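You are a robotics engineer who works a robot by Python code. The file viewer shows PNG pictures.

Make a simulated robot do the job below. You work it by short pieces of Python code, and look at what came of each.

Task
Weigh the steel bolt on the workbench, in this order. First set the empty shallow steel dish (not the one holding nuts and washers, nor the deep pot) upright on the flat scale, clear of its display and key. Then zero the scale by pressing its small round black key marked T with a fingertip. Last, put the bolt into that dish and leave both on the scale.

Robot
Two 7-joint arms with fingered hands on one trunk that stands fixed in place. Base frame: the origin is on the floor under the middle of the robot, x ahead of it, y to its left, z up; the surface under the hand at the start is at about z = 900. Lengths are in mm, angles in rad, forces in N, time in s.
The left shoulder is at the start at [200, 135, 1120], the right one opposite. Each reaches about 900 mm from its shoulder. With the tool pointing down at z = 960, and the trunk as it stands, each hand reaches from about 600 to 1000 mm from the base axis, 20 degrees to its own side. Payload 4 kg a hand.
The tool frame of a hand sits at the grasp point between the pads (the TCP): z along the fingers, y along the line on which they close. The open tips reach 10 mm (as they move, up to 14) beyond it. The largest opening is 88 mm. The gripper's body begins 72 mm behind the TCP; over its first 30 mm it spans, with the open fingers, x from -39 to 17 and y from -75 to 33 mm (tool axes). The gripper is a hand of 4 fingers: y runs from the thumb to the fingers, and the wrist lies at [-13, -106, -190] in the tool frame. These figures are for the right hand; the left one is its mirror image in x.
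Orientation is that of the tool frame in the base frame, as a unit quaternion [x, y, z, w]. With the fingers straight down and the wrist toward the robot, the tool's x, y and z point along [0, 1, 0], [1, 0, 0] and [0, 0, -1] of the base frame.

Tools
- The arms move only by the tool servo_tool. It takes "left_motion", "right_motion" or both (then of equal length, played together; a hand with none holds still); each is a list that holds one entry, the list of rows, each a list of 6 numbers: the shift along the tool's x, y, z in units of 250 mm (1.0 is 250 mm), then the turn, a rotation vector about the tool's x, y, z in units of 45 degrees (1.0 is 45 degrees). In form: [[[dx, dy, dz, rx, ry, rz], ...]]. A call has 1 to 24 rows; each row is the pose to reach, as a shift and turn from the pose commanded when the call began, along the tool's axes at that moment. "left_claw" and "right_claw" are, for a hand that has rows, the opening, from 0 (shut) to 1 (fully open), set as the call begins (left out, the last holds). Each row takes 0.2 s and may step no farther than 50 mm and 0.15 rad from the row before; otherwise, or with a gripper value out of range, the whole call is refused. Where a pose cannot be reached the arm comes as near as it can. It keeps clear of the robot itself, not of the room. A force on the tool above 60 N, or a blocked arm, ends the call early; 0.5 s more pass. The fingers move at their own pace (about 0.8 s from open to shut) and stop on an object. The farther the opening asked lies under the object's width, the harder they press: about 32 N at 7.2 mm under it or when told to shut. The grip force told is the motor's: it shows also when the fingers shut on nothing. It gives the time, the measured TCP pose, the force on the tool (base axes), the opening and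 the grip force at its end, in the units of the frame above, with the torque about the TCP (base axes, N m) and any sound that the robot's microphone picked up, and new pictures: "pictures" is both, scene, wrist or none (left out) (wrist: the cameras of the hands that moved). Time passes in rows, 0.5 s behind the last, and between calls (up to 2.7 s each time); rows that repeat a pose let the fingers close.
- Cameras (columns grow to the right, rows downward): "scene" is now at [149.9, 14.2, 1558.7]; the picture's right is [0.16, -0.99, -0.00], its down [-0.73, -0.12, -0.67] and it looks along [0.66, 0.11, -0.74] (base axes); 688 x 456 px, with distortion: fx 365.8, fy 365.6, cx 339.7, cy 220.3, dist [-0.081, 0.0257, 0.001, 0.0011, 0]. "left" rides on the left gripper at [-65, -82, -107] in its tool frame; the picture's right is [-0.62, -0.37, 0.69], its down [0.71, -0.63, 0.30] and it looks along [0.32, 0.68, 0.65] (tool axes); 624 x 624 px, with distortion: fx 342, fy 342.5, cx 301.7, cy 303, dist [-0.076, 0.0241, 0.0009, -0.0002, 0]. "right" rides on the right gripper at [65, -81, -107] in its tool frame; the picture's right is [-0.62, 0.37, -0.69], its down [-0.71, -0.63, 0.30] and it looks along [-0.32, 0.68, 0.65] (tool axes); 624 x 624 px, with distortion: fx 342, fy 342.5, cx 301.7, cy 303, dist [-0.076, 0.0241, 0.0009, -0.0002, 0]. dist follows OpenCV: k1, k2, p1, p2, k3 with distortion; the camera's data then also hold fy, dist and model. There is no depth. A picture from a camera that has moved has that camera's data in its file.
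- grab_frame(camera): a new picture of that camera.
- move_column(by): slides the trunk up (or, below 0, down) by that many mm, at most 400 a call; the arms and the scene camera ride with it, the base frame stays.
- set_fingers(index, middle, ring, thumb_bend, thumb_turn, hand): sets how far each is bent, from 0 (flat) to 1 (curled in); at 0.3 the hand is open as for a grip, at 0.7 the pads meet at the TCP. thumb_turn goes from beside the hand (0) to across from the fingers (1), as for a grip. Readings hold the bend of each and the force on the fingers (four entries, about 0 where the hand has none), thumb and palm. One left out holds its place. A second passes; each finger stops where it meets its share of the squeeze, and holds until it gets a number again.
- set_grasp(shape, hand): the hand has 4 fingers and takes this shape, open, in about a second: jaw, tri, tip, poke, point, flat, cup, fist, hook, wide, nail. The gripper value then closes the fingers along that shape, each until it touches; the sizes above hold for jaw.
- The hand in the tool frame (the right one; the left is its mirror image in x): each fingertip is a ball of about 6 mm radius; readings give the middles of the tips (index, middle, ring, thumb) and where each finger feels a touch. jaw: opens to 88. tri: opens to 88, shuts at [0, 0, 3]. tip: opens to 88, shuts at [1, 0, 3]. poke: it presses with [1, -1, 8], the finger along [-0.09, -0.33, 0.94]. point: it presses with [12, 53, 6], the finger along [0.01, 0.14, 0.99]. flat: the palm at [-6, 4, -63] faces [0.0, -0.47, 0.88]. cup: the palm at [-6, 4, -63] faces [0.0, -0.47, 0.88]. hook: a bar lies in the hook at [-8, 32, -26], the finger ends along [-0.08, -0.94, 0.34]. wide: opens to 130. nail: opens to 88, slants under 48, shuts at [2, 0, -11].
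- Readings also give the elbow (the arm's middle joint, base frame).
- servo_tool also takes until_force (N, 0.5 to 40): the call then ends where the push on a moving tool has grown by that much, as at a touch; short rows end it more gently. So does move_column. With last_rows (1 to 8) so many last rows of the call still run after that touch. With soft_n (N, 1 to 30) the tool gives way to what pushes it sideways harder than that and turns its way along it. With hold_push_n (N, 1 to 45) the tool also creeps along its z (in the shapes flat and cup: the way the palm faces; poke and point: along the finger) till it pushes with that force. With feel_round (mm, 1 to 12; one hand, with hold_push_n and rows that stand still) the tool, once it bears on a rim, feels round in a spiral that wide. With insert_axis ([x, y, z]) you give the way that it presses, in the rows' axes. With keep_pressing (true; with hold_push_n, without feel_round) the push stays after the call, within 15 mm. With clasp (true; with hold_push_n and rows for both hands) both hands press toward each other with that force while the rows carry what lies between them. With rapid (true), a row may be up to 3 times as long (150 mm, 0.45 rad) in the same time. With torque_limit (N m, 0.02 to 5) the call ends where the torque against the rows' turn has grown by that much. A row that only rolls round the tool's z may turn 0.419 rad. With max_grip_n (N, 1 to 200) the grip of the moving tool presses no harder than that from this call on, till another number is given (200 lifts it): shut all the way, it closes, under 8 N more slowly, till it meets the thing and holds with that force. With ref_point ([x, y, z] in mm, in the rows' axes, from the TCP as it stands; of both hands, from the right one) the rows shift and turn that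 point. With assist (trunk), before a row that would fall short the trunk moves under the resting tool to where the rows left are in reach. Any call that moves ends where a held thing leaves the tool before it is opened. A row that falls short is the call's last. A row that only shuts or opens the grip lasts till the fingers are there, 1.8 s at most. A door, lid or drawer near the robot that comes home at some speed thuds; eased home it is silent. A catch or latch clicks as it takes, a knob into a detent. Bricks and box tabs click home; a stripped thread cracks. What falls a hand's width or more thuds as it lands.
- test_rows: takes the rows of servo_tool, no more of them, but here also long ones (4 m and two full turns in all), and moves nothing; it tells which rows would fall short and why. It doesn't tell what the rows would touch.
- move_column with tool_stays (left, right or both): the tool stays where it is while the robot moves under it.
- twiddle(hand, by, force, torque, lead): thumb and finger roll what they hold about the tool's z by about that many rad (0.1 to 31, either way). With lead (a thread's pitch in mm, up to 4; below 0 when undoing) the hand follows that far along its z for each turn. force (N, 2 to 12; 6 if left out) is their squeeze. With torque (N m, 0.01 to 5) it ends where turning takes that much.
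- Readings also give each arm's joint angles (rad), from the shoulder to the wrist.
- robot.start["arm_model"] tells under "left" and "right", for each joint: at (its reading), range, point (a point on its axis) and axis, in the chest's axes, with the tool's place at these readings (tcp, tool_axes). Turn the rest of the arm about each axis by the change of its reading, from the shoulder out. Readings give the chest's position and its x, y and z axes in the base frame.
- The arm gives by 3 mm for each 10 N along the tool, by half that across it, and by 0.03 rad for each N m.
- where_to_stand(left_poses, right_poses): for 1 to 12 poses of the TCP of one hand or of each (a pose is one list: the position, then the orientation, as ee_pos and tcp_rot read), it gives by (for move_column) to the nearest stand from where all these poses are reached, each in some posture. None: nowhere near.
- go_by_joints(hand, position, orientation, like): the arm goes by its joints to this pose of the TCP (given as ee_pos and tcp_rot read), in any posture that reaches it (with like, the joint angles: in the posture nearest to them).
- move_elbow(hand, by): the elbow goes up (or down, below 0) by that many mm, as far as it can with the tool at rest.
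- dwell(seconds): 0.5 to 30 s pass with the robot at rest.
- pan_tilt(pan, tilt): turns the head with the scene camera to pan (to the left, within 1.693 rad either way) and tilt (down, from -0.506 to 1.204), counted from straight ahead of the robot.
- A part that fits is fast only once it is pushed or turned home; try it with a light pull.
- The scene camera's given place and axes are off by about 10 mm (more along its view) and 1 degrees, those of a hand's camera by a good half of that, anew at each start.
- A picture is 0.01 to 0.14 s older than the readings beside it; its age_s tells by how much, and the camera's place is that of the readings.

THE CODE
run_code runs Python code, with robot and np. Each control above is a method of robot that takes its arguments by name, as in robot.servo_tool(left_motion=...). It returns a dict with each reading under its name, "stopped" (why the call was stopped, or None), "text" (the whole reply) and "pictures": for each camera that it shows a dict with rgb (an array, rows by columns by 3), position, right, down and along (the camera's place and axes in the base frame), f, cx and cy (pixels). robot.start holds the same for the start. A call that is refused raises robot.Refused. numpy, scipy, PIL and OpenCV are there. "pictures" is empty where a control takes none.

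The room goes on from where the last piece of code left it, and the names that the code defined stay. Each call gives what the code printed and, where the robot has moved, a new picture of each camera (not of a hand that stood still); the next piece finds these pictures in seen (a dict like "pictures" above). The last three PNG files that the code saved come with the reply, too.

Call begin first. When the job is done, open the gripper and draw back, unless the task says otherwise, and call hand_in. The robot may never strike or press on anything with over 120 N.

Request:
begin()

```text
The code runs in /workdir/runs/start0.
time_s: 0.0
left_ee_pos: [577.4, 273.0, 1245.8]
left_tcp_rot: [0.707, 0.707, 0.0, 0.0]
left_wrist_force: [0.4, -0.4, 0.1]
left_wrist_torque: [-0.02, -0.02, -0.01]
left_opening: 87.7
left_grip_force: 0.1
left_shape: jaw
left_bend: [0.3, 0.3, 0.3, 0.3, 0.97]
left_finger forces: [0.0, 0.1, 0.1, 0.0, 0.0, 0.1]
left_fingertips: [[-5.2, 49.2, 1.4], [9.4, 50.6, 3.0], [23.0, 49.7, 0.1], [0.5, -50.5, 1.4]]
left_joint angles: [0.367, -0.129, -0.126, 1.957, 0.4, 0.771, -0.709]
left_elbow: [191.9, 135.0, 1485.0]
right_ee_pos: [609.1, -191.2, 1232.7]
right_tcp_rot: [0.707, 0.707, 0.0, -0.001]
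right_wrist_force: [0.5, -0.6, 0.3]
right_wrist_torque: [-0.01, 0.02, -0.01]
right_opening: 87.7
right_grip_force: 0.0
right_shape: jaw
right_bend: [0.3, 0.3, 0.3, 0.3, 0.97]
right_finger forces: [0.0, 0.0, 0.0, 0.0, 0.0, 0.0]
right_fingertips: [[5.0, 48.5, 2.2], [-8.4, 50.2, 1.9], [-22.7, 50.1, -0.7], [-1.0, -50.3, 1.1]]
right_joint angles: [0.075, -0.122, -0.133, 1.99, 0.183, 0.648, -0.323]
right_elbow: [193.4, -138.2, 1482.1]
trunk travel left (down, up): [-575.0, 195.0]
chest position: [199.9, -0.1, 1119.9]
chest axes: [[1.0, 0.0, -0.0011], [0.0, 1.0, 0.0], [0.0011, 0.0, 1.0]]
head pan, tilt: [0.159, 0.833]
at 0 s; pictures: scene, right, left
```

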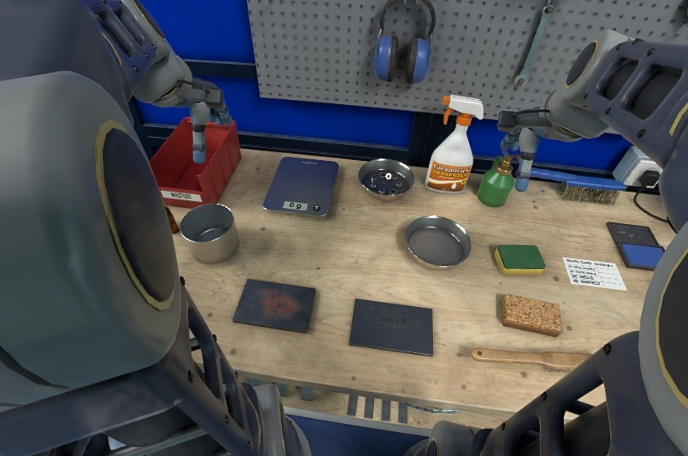

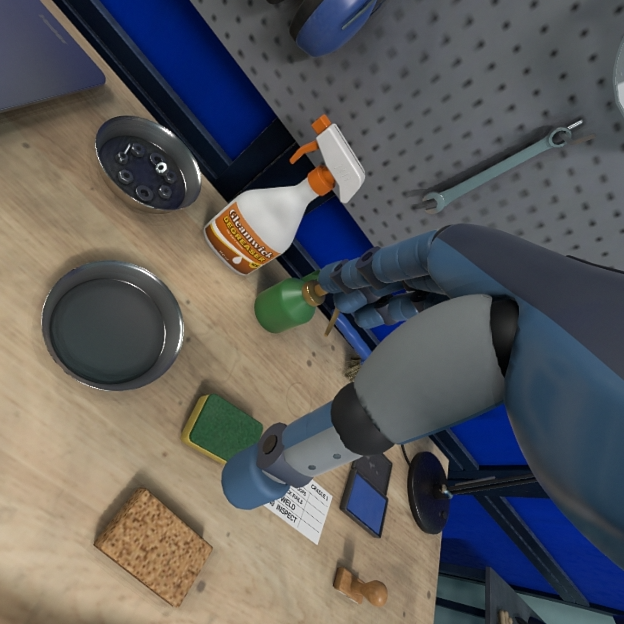

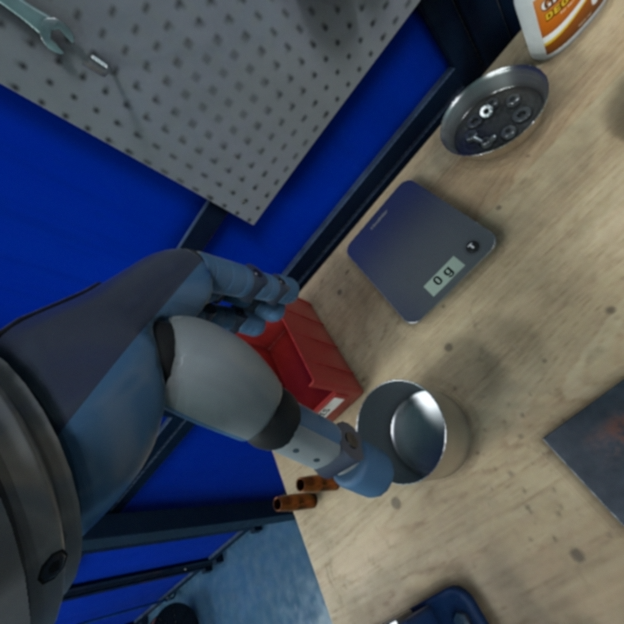

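```python
import numpy as np, cv2
from PIL import Image
from scipy.spatial.transform import Rotation as Rot
S=robot.start
print(S.keys())
print({k:(v if k!='rgb' else v.shape) for k,v in S['pictures']['scene'].items()})
print({k:(v if k!='rgb' else v.shape) for k,v in S['pictures']['left'].items()})
print(S['arm_model'])
def save(p,name,box=None,s=2):
    im=p['rgb'] if isinstance(p,dict) else p
    if box: im=im[box[1]:box[3],box[0]:box[2]]
    im=cv2.resize(np.ascontiguousarray(im),None,fx=s,fy=s,interpolation=cv2.INTER_CUBIC)
    Image.fromarray(im).save(name)
save(S['pictures']['scene'],'a.png',s=2.5)
save(S['pictures']['left'],'b.png',s=2)
save(S['pictures']['right'],'c.png',s=2)
```

```text
dict_keys(['stopped', 'text', 'time_s', 'left_ee_pos', 'left_tcp_rot', 'left_wrist_force', 'left_wrist_torque', 'left_opening', 'left_grip_force', 'left_shape', 'left_bend', 'left_finger forces', 'left_fingertips', 'left_joint angles', 'left_elbow', 'right_ee_pos', 'right_tcp_rot', 'right_wrist_force', 'right_wrist_torque', 'right_opening', 'right_grip_force', 'right_shape', 'right_bend', 'right_finger forces', 'right_fingertips', 'right_joint angles', 'right_elbow', 'trunk travel left (down, up)', 'chest position', 'chest axes', 'head pan, tilt', 'pictures', 'arm_model'])
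{'position': array([ 149.9,   14.2, 1558.7]), 'right': array([ 1.577e-01, -9.875e-01, -1.000e-04]), 'down': array([-0.7306, -0.1166, -0.6728]), 'along': array([ 0.6643,  0.1062, -0.7398]), 'f': 365.8, 'cx': 339.7, 'cy': 220.3, 'fy': 365.6, 'dist': array([-0.081 ,  0.0257,  0.001 ,  0.0011,  0.    ]), 'model': 'radial', 'age_s': 0.04, 'rgb': (456, 688, 3)}
{'position': array([ 495.7,  206.5, 1353.8]), 'right': array([-0.3696, -0.6195, -0.6925]), 'down': array([-0.6306,  0.7146, -0.3028]), 'along': array([ 0.6825,  0.3248, -0.6548]), 'f': 342.0, 'cx': 301.7, 'cy': 303.0, 'fy': 342.5, 'dist': array([-0.076 ,  0.0241,  0.0009, -0.0002,  0.    ]), 'model': 'radial', 'age_s': 0.048, 'rgb': (624, 624, 3)}
{'left': {'at': [0.36704, -0.12968, -0.12619, 1.95599, 0.39968, 0.77178, -0.70791], 'range': [[-2.16421, 2.16421], [-1.46608, 2.05949], [-2.56563, 2.56563], [0.03491, 2.56563], [-2.86234, 2.86234], [-2.00713, 2.00713], [-3.00197, 3.00197]], 'point': [[-1.1, 135.0, -149.5], [-1.2, 135.0, 0.5], [-14.4, 129.9, 107.7], [-12.8, 135.6, 362.6], [82.5, 186.9, 372.6], [268.3, 285.5, 317.7], [310.5, 285.5, 261.8]], 'axis': [[-0.0011, 0.0, 1.0], [-0.3589, 0.9334, -0.0004], [0.1218, 0.0465, -0.9915], [-0.4724, 0.8812, -0.0168], [-0.8547, -0.4534, 0.2526], [-0.5189, 0.7597, -0.3919], [-0.6027, 0.0, 0.798]], 'slides': [False, False, False, False, False, False, False], 'tcp': [374.4, 272.9, 128.0], 'tool_axes': [[0.0, 1.0, 0.0], [1.0, 0.0, 0.0011], [0.0011, 0.0, -1.0]]}, 'right': {'at': [0.07575, -0.12252, -0.13177, 1.9902, 0.18378, 0.64682, -0.32289], 'range': [[-2.16421, 2.16421], [-1.46608, 2.05949], [-2.56563, 2.56563], [0.03491, 2.56563], [-2.86234, 2.86234], [-2.00713, 2.00713], [-3.00197, 3.00197]], 'point': [[-1.1, -135.0, -149.5], [-1.2, -135.0, 0.5], [-14.5, -134.0, 107.8], [-9.6,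 -139.3, 362.7], [96.7, -161.7, 368.1], [300.3, -203.3, 304.6], [342.5, -203.3, 248.7]], 'axis': [[0.0011, 0.0, -1.0], [0.0757, 0.9971, 0.0001], [-0.123, 0.0092, 0.9924], [0.2051, 0.9786, 0.0163], [0.9369, -0.1914, -0.2924], [0.2533, 0.9484, 0.1908], [0.6026, -0.0004, -0.7981]], 'slides': [False, False, False, False, False, False, False], 'tcp': [406.4, -190.8, 114.9], 'tool_axes': [[0.0001, 1.0, -0.0004], [1.0, -0.0001, 0.001], [0.001, -0.0004, -1.0]]}}
at 0 s; pictures: a.png, b.png, c.png
```

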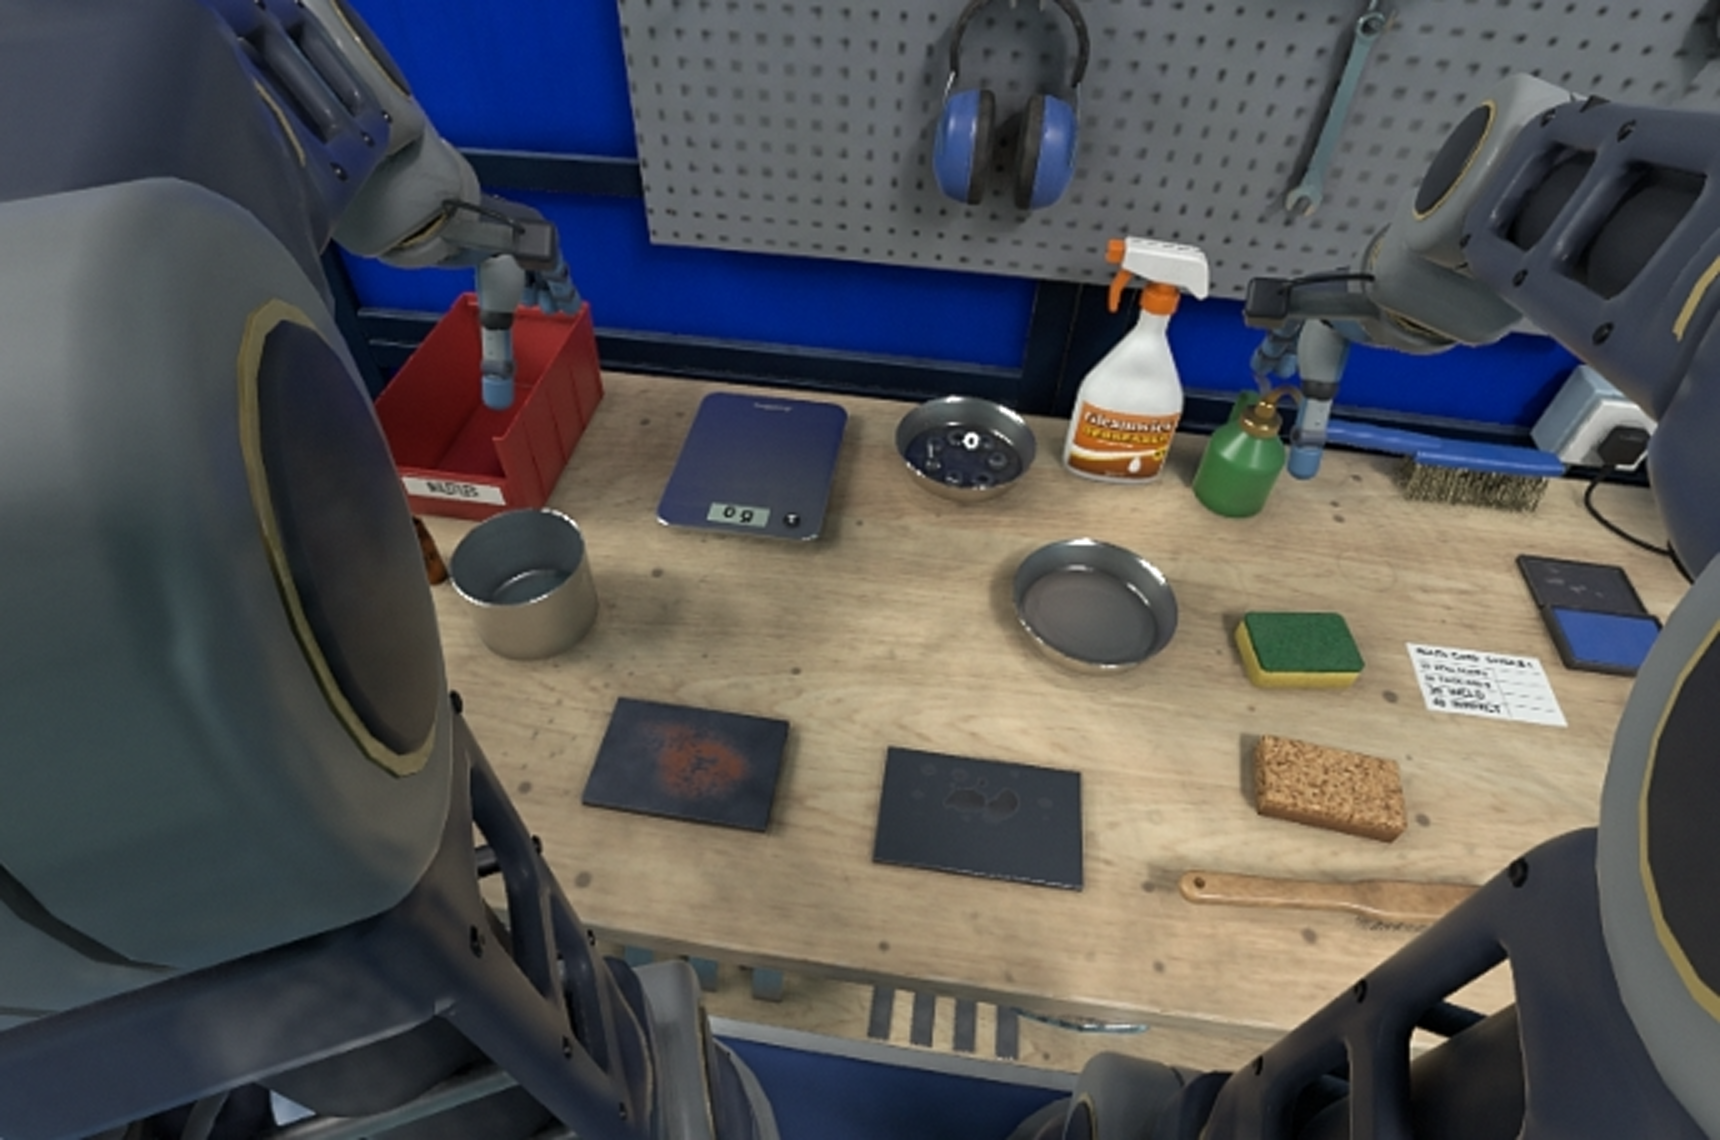

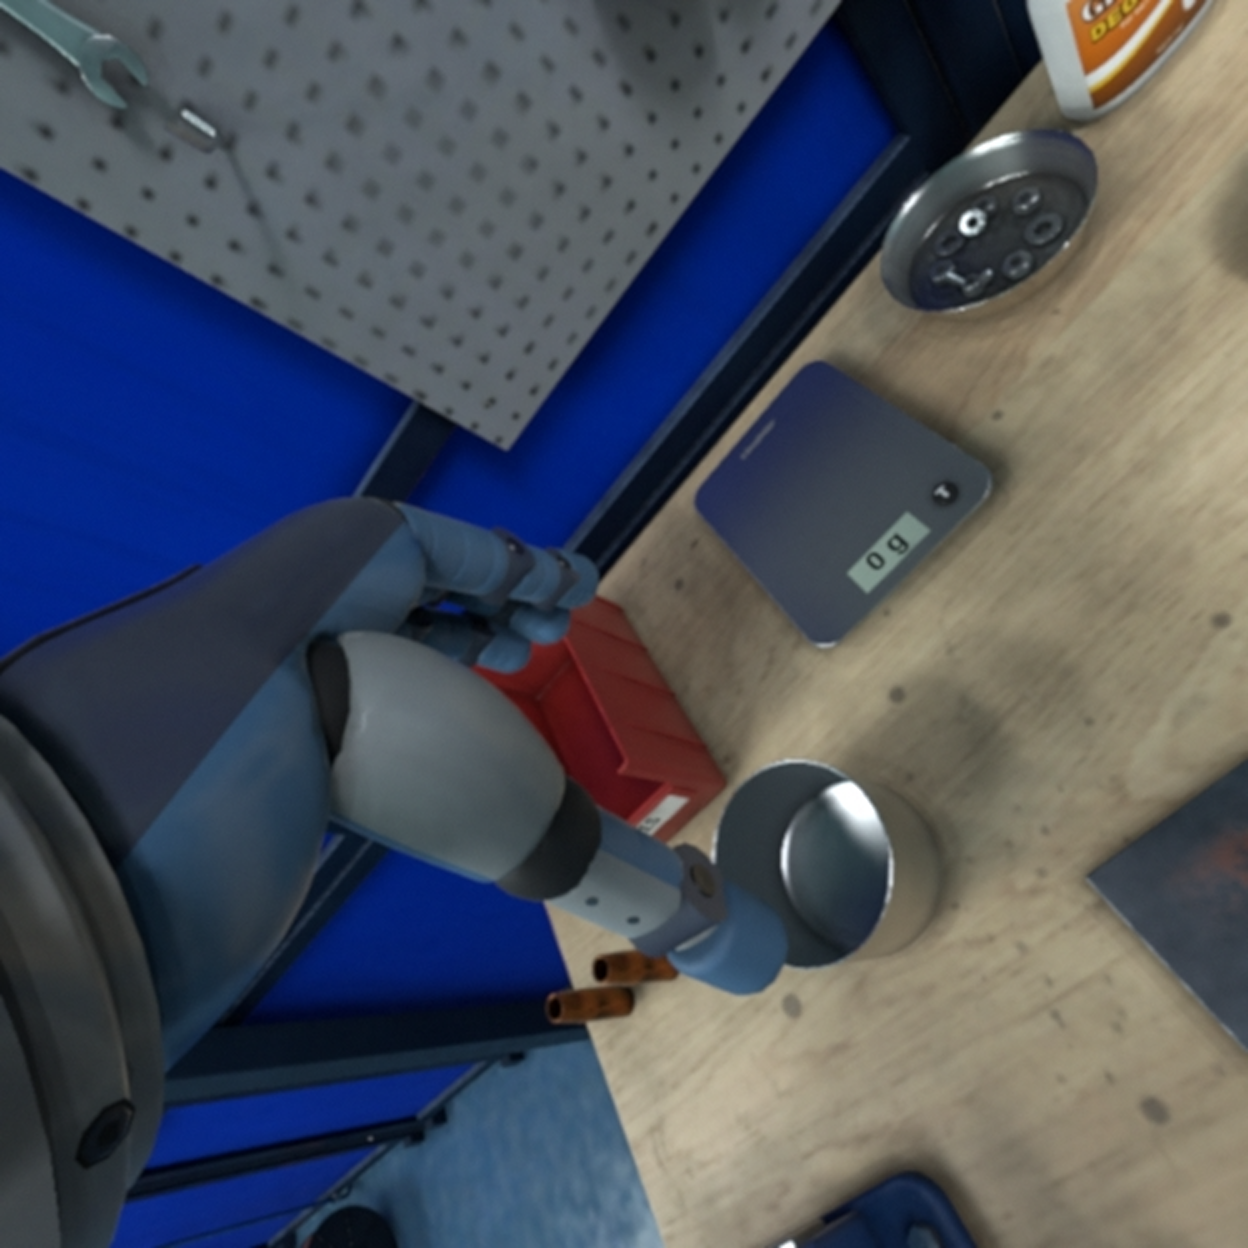

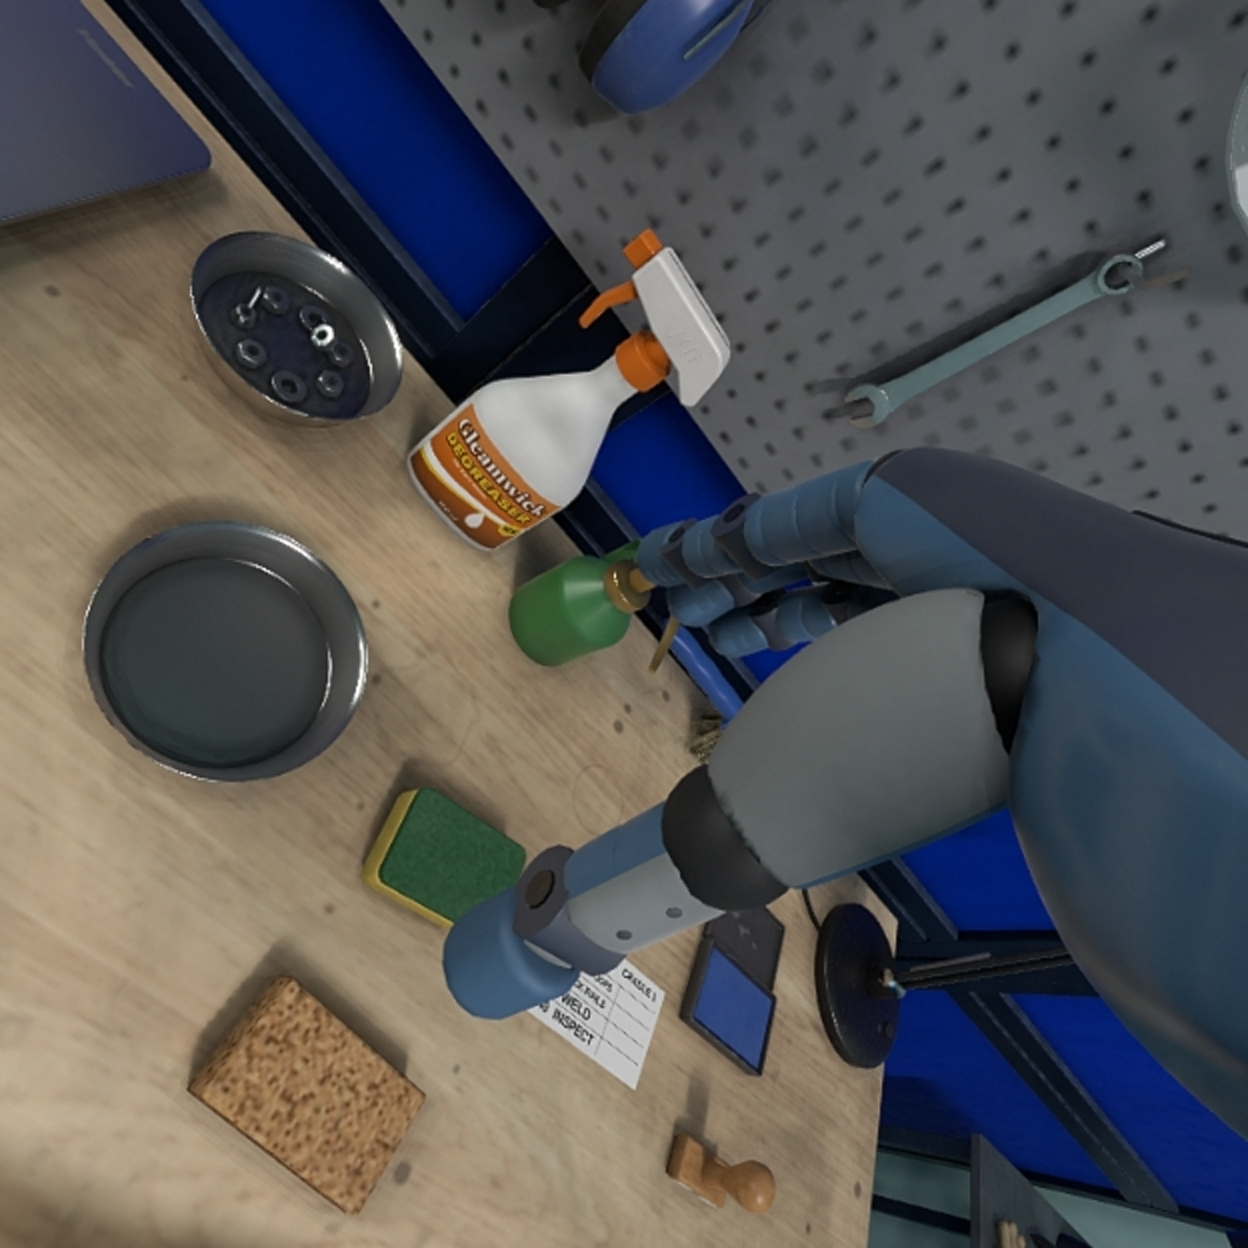

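```python
def ray(p,u,v):
    K=np.array([[p['f'],0,p['cx']],[0,p.get('fy',p['f']),p['cy']],[0,0,1]])
    n=cv2.undistortPointsIter(np.array([[[u,v]]],float),K,np.array(p['dist']),None,None,(cv2.TERM_CRITERIA_COUNT|cv2.TERM_CRITERIA_EPS,50,1e-9))[0,0]
    d=n[0]*p['right']+n[1]*p['down']+p['along']
    return np.array(p['position']),d/np.linalg.norm(d)
def onz(p,u,v,z=900):
    o,d=ray(p,u,v); return o+d*(z-o[2])/d[2]
def proj(p,X):
    X=np.atleast_2d(np.array(X,float))-p['position']
    c=np.stack([X@p['right'],X@p['down'],X@p['along']],1)
    K=np.array([[p['f'],0,p['cx']],[0,p.get('fy',p['f']),p['cy']],[0,0,1]])
    uv,_=cv2.projectPoints(c,np.zeros(3),np.zeros(3),K,np.array(p['dist']))
    return uv[:,0]
def tri(obs):
    A=np.zeros((3,3));b=np.zeros(3);rs=[]
    for p,u,v in obs:
        o,d=ray(p,u,v);M=np.eye(3)-np.outer(d,d);A+=M;b+=M@o;rs.append((o,M))
    X=np.linalg.solve(A,b)
    return X,[round(float(np.linalg.norm(M@(X-o))),1) for o,M in rs]
np.set_printoptions(precision=2,suppress=True,linewidth=150)
P0=S['pictures']
print('key',tri([(P0['scene'],792/2.5,519/2.5),(P0['left'],472,246)]))
print('washer',tri([(P0['scene'],971/2.5,440/2.5),(P0['left'],486,111),(P0['right'],161,167)]))
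print('plate corner',tri([(P0['scene'],619/2.5,698/2.5),(P0['left'],544,439)]))
print('paper corner',tri([(P0['scene'],1567/2.5,725/2.5),(P0['right'],318,544)]))
r=robot.pan_tilt(pan=0.7,tilt=0.9); pL=r['pictures']['scene']; save(pL,'a.png',s=2)
r=robot.pan_tilt(pan=-0.6,tilt=0.9); pR=r['pictures']['scene']; save(pR,'b.png',s=2)
```

```text
key (array([755.79, 161.8 , 929.25]), [7.7, 7.7])
washer (array([916.93,  -7.9 , 918.88]), [14.3, 6.3, 9.3])
plate corner (array([544.17, 269.28, 902.3 ]), [6.9, 6.9])
paper corner (array([ 638.78, -538.19,  920.89]), [18.4, 18.4])
at 3 s; pictures: scene, a.png, b.png
```

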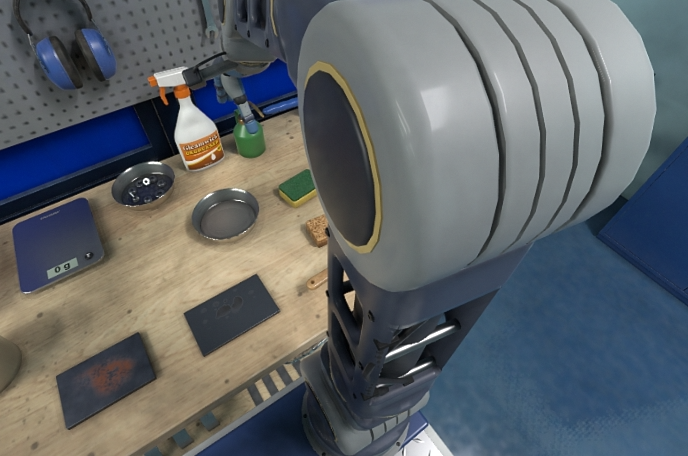

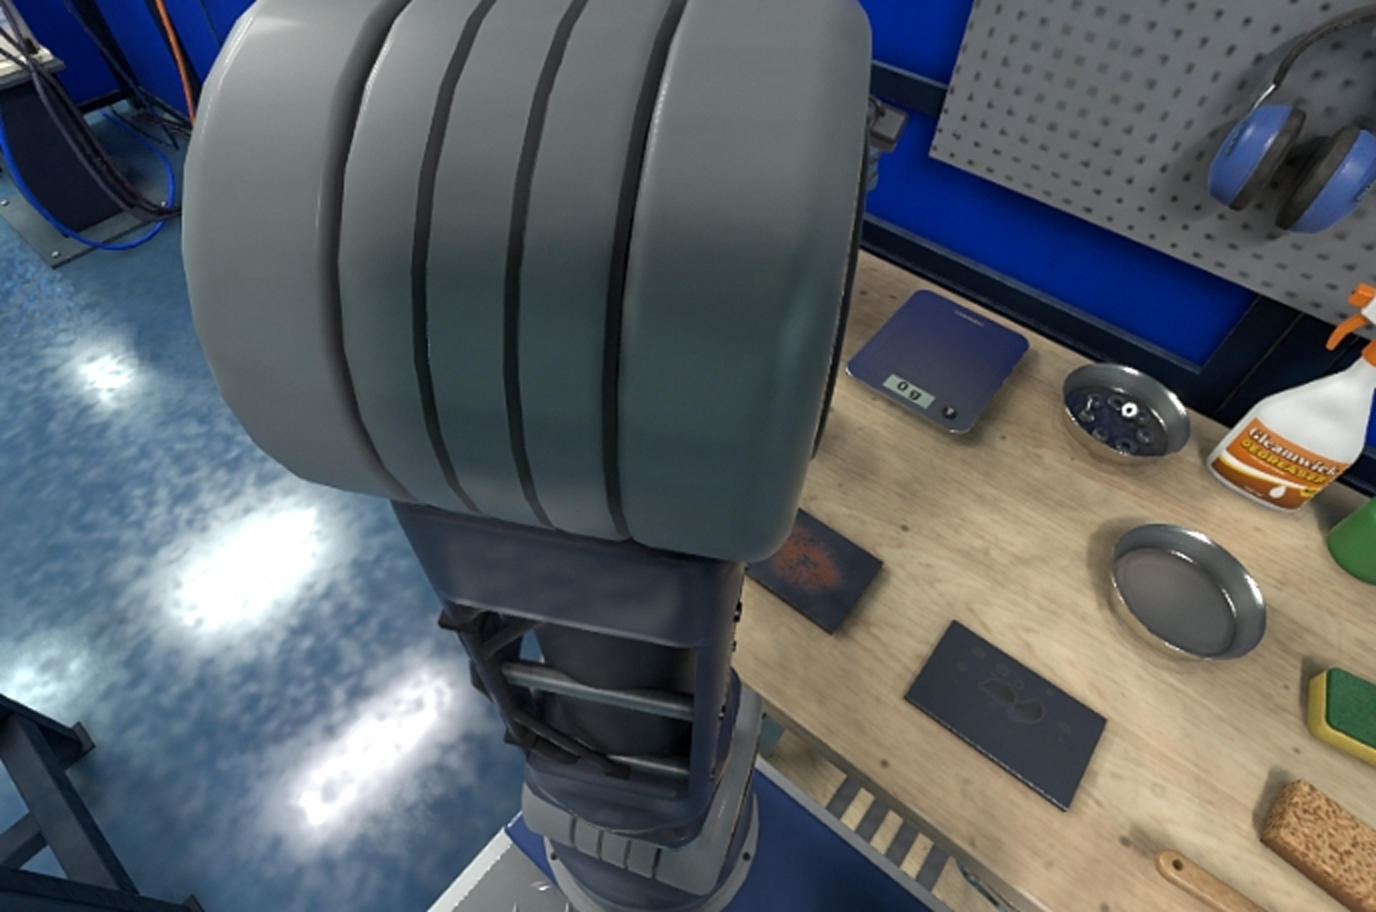

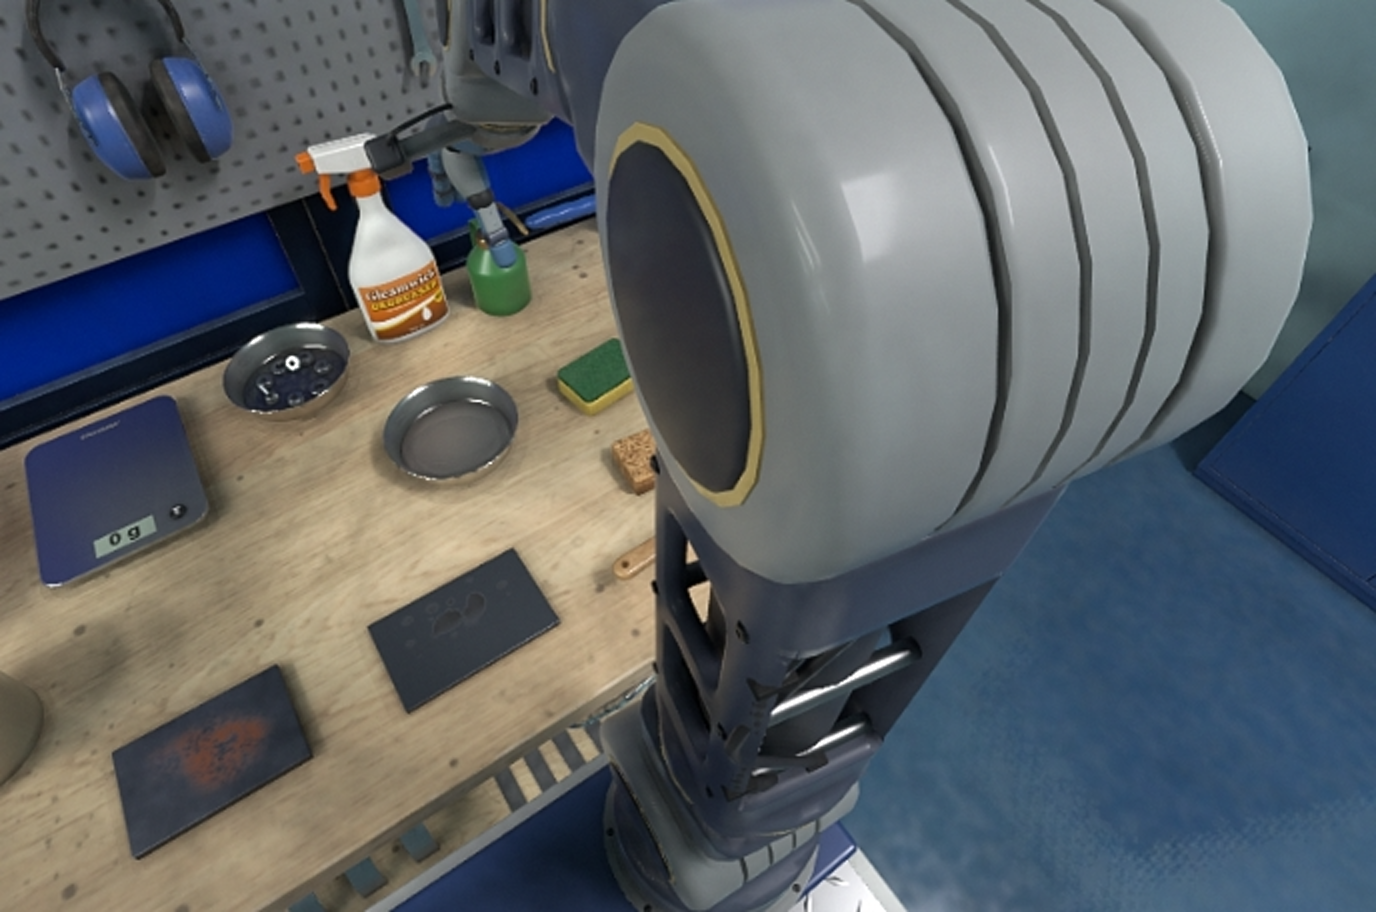

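```python
state={'r':S}
def upd(r):
    st=dict(state['r']); st.update({k:v for k,v in r.items()}); state['r']=st; return r
def pose(h):
    r=state['r']; return np.array(r[h+'_ee_pos'],float),Rot.from_quat(r[h+'_tcp_rot'])
RD=Rot.from_matrix(np.array([[0,1,0],[1,0,0],[0,0,-1]],float).T)
def Rz(deg): return Rot.from_euler('z',deg,degrees=True)
def Ry(deg): return Rot.from_euler('y',deg,degrees=True)
def Rx(deg): return Rot.from_euler('x',deg,degrees=True)
def mkrows(h,wps,step=35,astep=0.11,hold=0):
    p0,R0=pose(h); rows=[]; pc,Rc=p0,R0
    for p,R in wps:
        p=pc if p is None else np.array(p,float); R=Rc if R is None else R
        rv=(Rc.inv()*R).as_rotvec()
        n=max(1,int(np.ceil(np.linalg.norm(p-pc)/step)),int(np.ceil(np.linalg.norm(rv)/astep)))
        for i in range(1,n+1):
            t=i/n; pi=pc+(p-pc)*t; Ri=Rc*Rot.from_rotvec(rv*t)
            rows.append(list(R0.inv().apply(pi-p0)/250)+list((R0.inv()*Ri).as_rotvec()/(np.pi/4)))
        pc,Rc=p,R
    rows+= [rows[-1]]*hold
    return [[float(x) for x in r] for r in rows]
def show(r,h):
    print('t',r.get('time_s'),'stopped',r.get('stopped'),'|',h,'pos',r[h+'_ee_pos'],'rot',r[h+'_tcp_rot'],'F',r[h+'_wrist_force'],'open',r[h+'_opening'],'grip',r[h+'_grip_force'],'ff',r.get(h+'_finger forces'))
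def go(h,p=None,R=None,claw=None,step=35,astep=0.11,hold=0,wps=None,quiet=False,**kw):
    rows=mkrows(h,wps or [(p,R)],step,astep,hold)
    assert len(rows)<=24,len(rows)
    a={h+'_motion':[rows]}
    if claw is not None: a[h+'_claw']=claw
    r=upd(robot.servo_tool(**a,**kw))
    if not quiet: show(r,h)
    return r
def test(h,p=None,R=None,wps=None):
    rows=mkrows(h,wps or [(p,R)],60,0.2)
    r=robot.test_rows(**{h+'_motion':[rows]}); print(r['text']); return r
upd(robot.pan_tilt(pan=0.159,tilt=0.833))
test('left',[600,450,1250],Rz(30)*RD)
r=go('left',[600,450,1250],Rz(30)*RD,pictures='both')
print(r['text'])
save(r['pictures']['left'],'a.png',s=2)
```

```text
every row is in reach
left fingertips at the last pose, as now bent (base frame): [[643.0, 470.0, 1249.0], [637.0, 483.0, 1248.0], [630.0, 495.0, 1251.0], [555.0, 425.0, 1250.0]]
t 6.4 stopped None | left pos [597.3, 451.2, 1249.6] rot [0.502, 0.865, 0.0, 0.001] F [-1.4, -0.1, -0.1] open 87.7 grip 0.0 ff [0.1, 0.1, 0.1, 0.1, 0.1, 0.0]
time_s: 6.4
left_ee_pos: [597.3, 451.2, 1249.6]
left_tcp_rot: [0.502, 0.865, 0.0, 0.001]
left_wrist_force: [-1.4, -0.1, -0.1]
left_wrist_torque: [0.02, -0.05, -0.01]
left_opening: 87.7
left_grip_force: 0.0
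left_shape: jaw
left_bend: [0.3, 0.3, 0.3, 0.3, 0.97]
left_finger forces: [0.1, 0.1, 0.1, 0.1, 0.1, 0.0]
left_fingertips: [[-5.2, 49.2, 1.4], [9.4, 50.6, 3.0], [23.0, 49.7, 0.1], [0.5, -50.5, 1.4]]
left_joint angles: [0.506, 0.138, -0.271, 1.649, 0.274, 0.742, -0.386]
left_elbow: [266.4, 185.0, 1473.5]
right_ee_pos: [608.9, -191.2, 1232.9]
right_tcp_rot: [0.707, 0.707, 0.0, -0.001]
right_wrist_force: [0.2, -0.4, 0.0]
right_wrist_torque: [0.0, -0.02, 0.01]
right_opening: 87.7
right_grip_force: 0.2
right_shape: jaw
right_bend: [0.3, 0.3, 0.3, 0.3, 0.97]
right_finger forces: [0.0, 0.0, 0.0, 0.1, 0.0, 0.0]
right_fingertips: [[5.0, 48.5, 2.2], [-8.4, 50.2, 1.9], [-22.7, 50.1, -0.7], [-1.0, -50.3, 1.1]]
right_joint angles: [0.075, -0.122, -0.133, 1.99, 0.183, 0.649, -0.323]
right_elbow: [192.8, -136.7, 1479.4]
left joints allow a turn about the tool's z of: [1.92, -2.269]
trunk travel left (down, up): [-575.0, 195.0]
chest position: [200.0, -0.0, 1119.9]
chest axes: [[1.0, 0.0, -0.0012], [0.0, 1.0, -0.0001], [0.0012, 0.0001, 1.0]]
head pan, tilt: [0.157, 0.833]
at 6 s; pictures: scene, left, a.png
```

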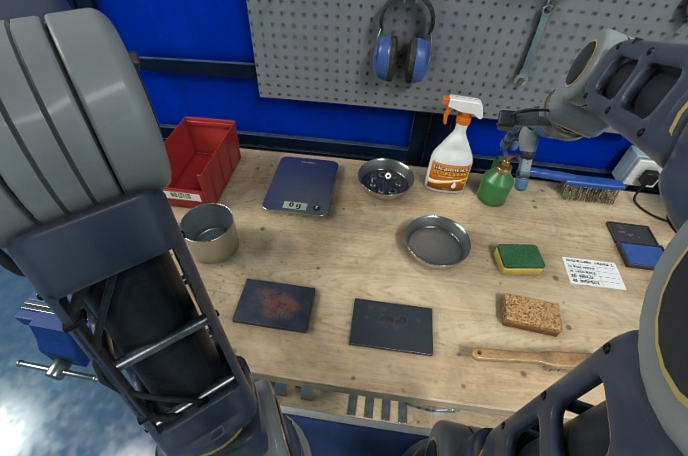

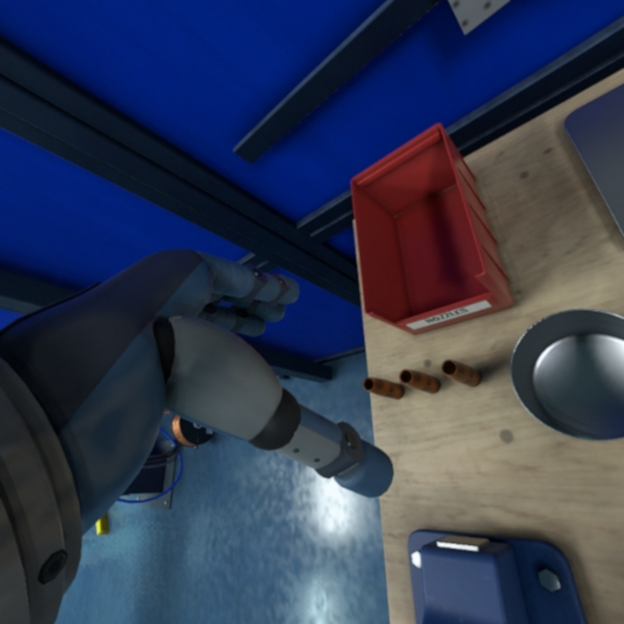

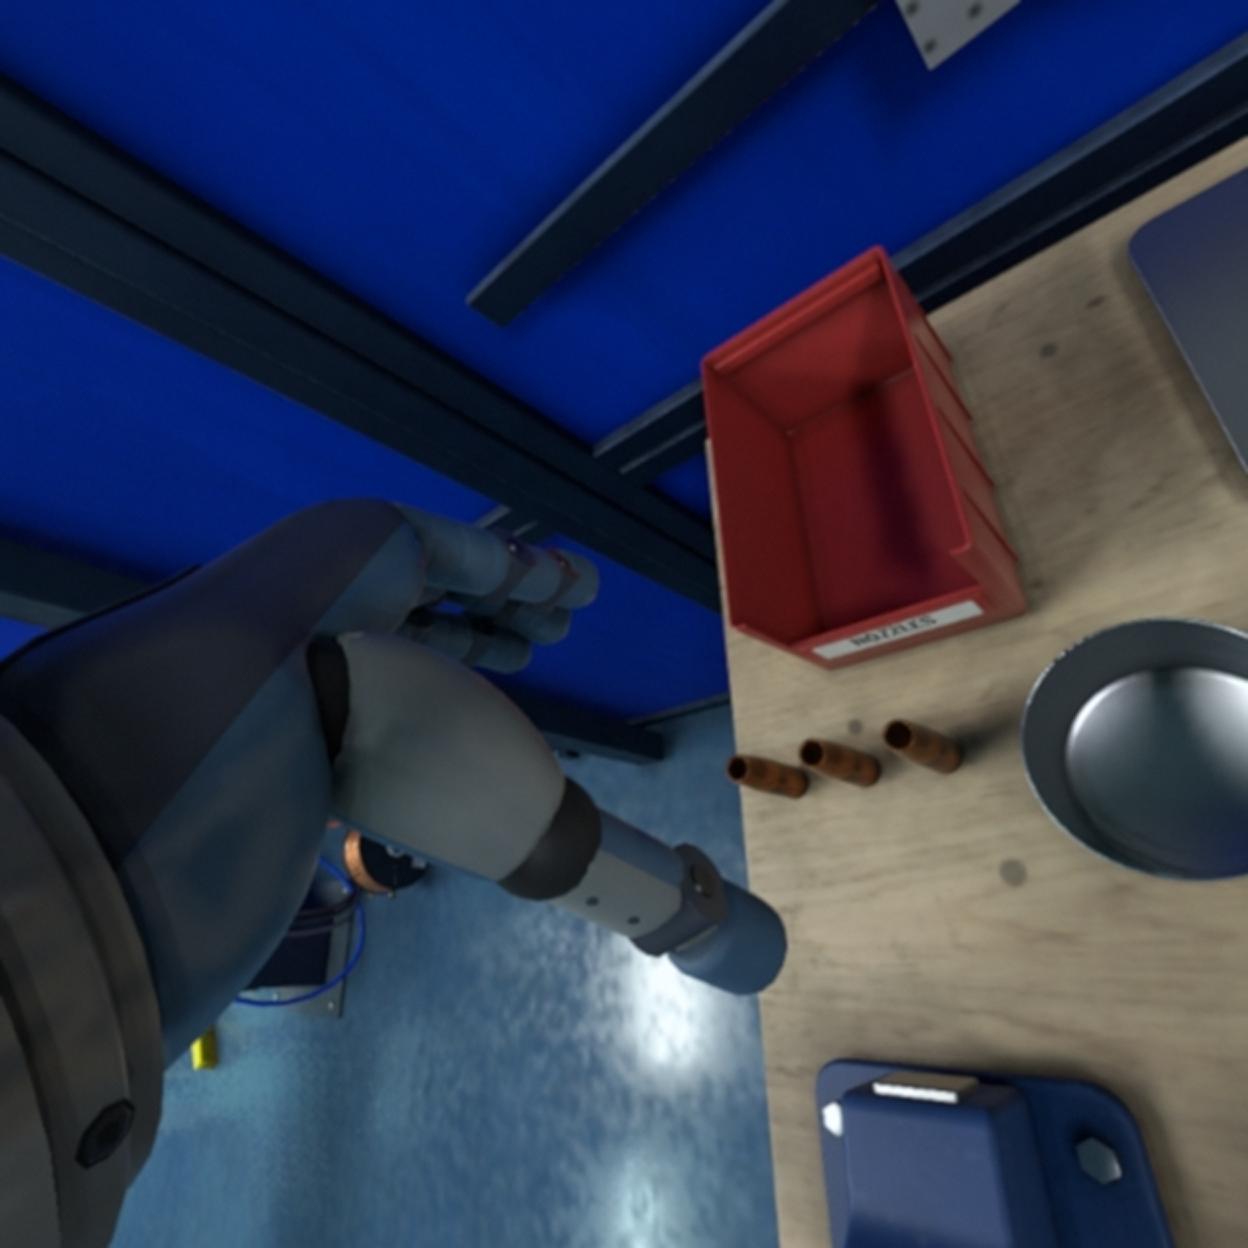

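```python
pl1=r['pictures']['left']
test('left',[560,380,1250],Ry(25)*RD)
r=go('left',[560,380,1250],Ry(25)*RD,pictures='wrist'); pl2=r['pictures']['left']; save(pl2,'a.png',s=2)
test('right',[560,-480,1250],Rz(-20)*Ry(15)*RD)
r=go('right',[560,-480,1250],Rz(-20)*Ry(15)*RD,pictures='wrist'); pr2=r['pictures']['right']; save(pr2,'b.png',s=2)
```

```text
every row is in reach
left fingertips at the last pose, as now bent (base frame): [[605.0, 374.0, 1229.0], [605.0, 388.0, 1228.0], [606.0, 402.0, 1230.0], [515.0, 378.0, 1272.0]]
t 8.8 stopped None | left pos [562.2, 378.6, 1251.4] rot [0.689, 0.693, -0.15, -0.153] F [0.5, -0.5, -0.8] open 87.7 grip 0.0 ff [0.0, 0.0, 0.0, 0.0, 0.0, 0.0]
every row is in reach
right fingertips at the last pose, as now bent (base frame): [[605.0, -491.0, 1237.0], [600.0, -504.0, 1236.0], [596.0, -518.0, 1239.0], [513.0, -463.0, 1263.0]]
t 11.6 stopped None | right pos [560.6, -479.4, 1252.6] rot [0.812, 0.569, -0.075, -0.105] F [0.3, 0.2, 0.5] open 87.7 grip 0.0 ff [0.0, 0.0, 0.1, 0.1, 0.0, 0.0]
at 12 s; pictures: scene, right, left, a.png, b.png
```

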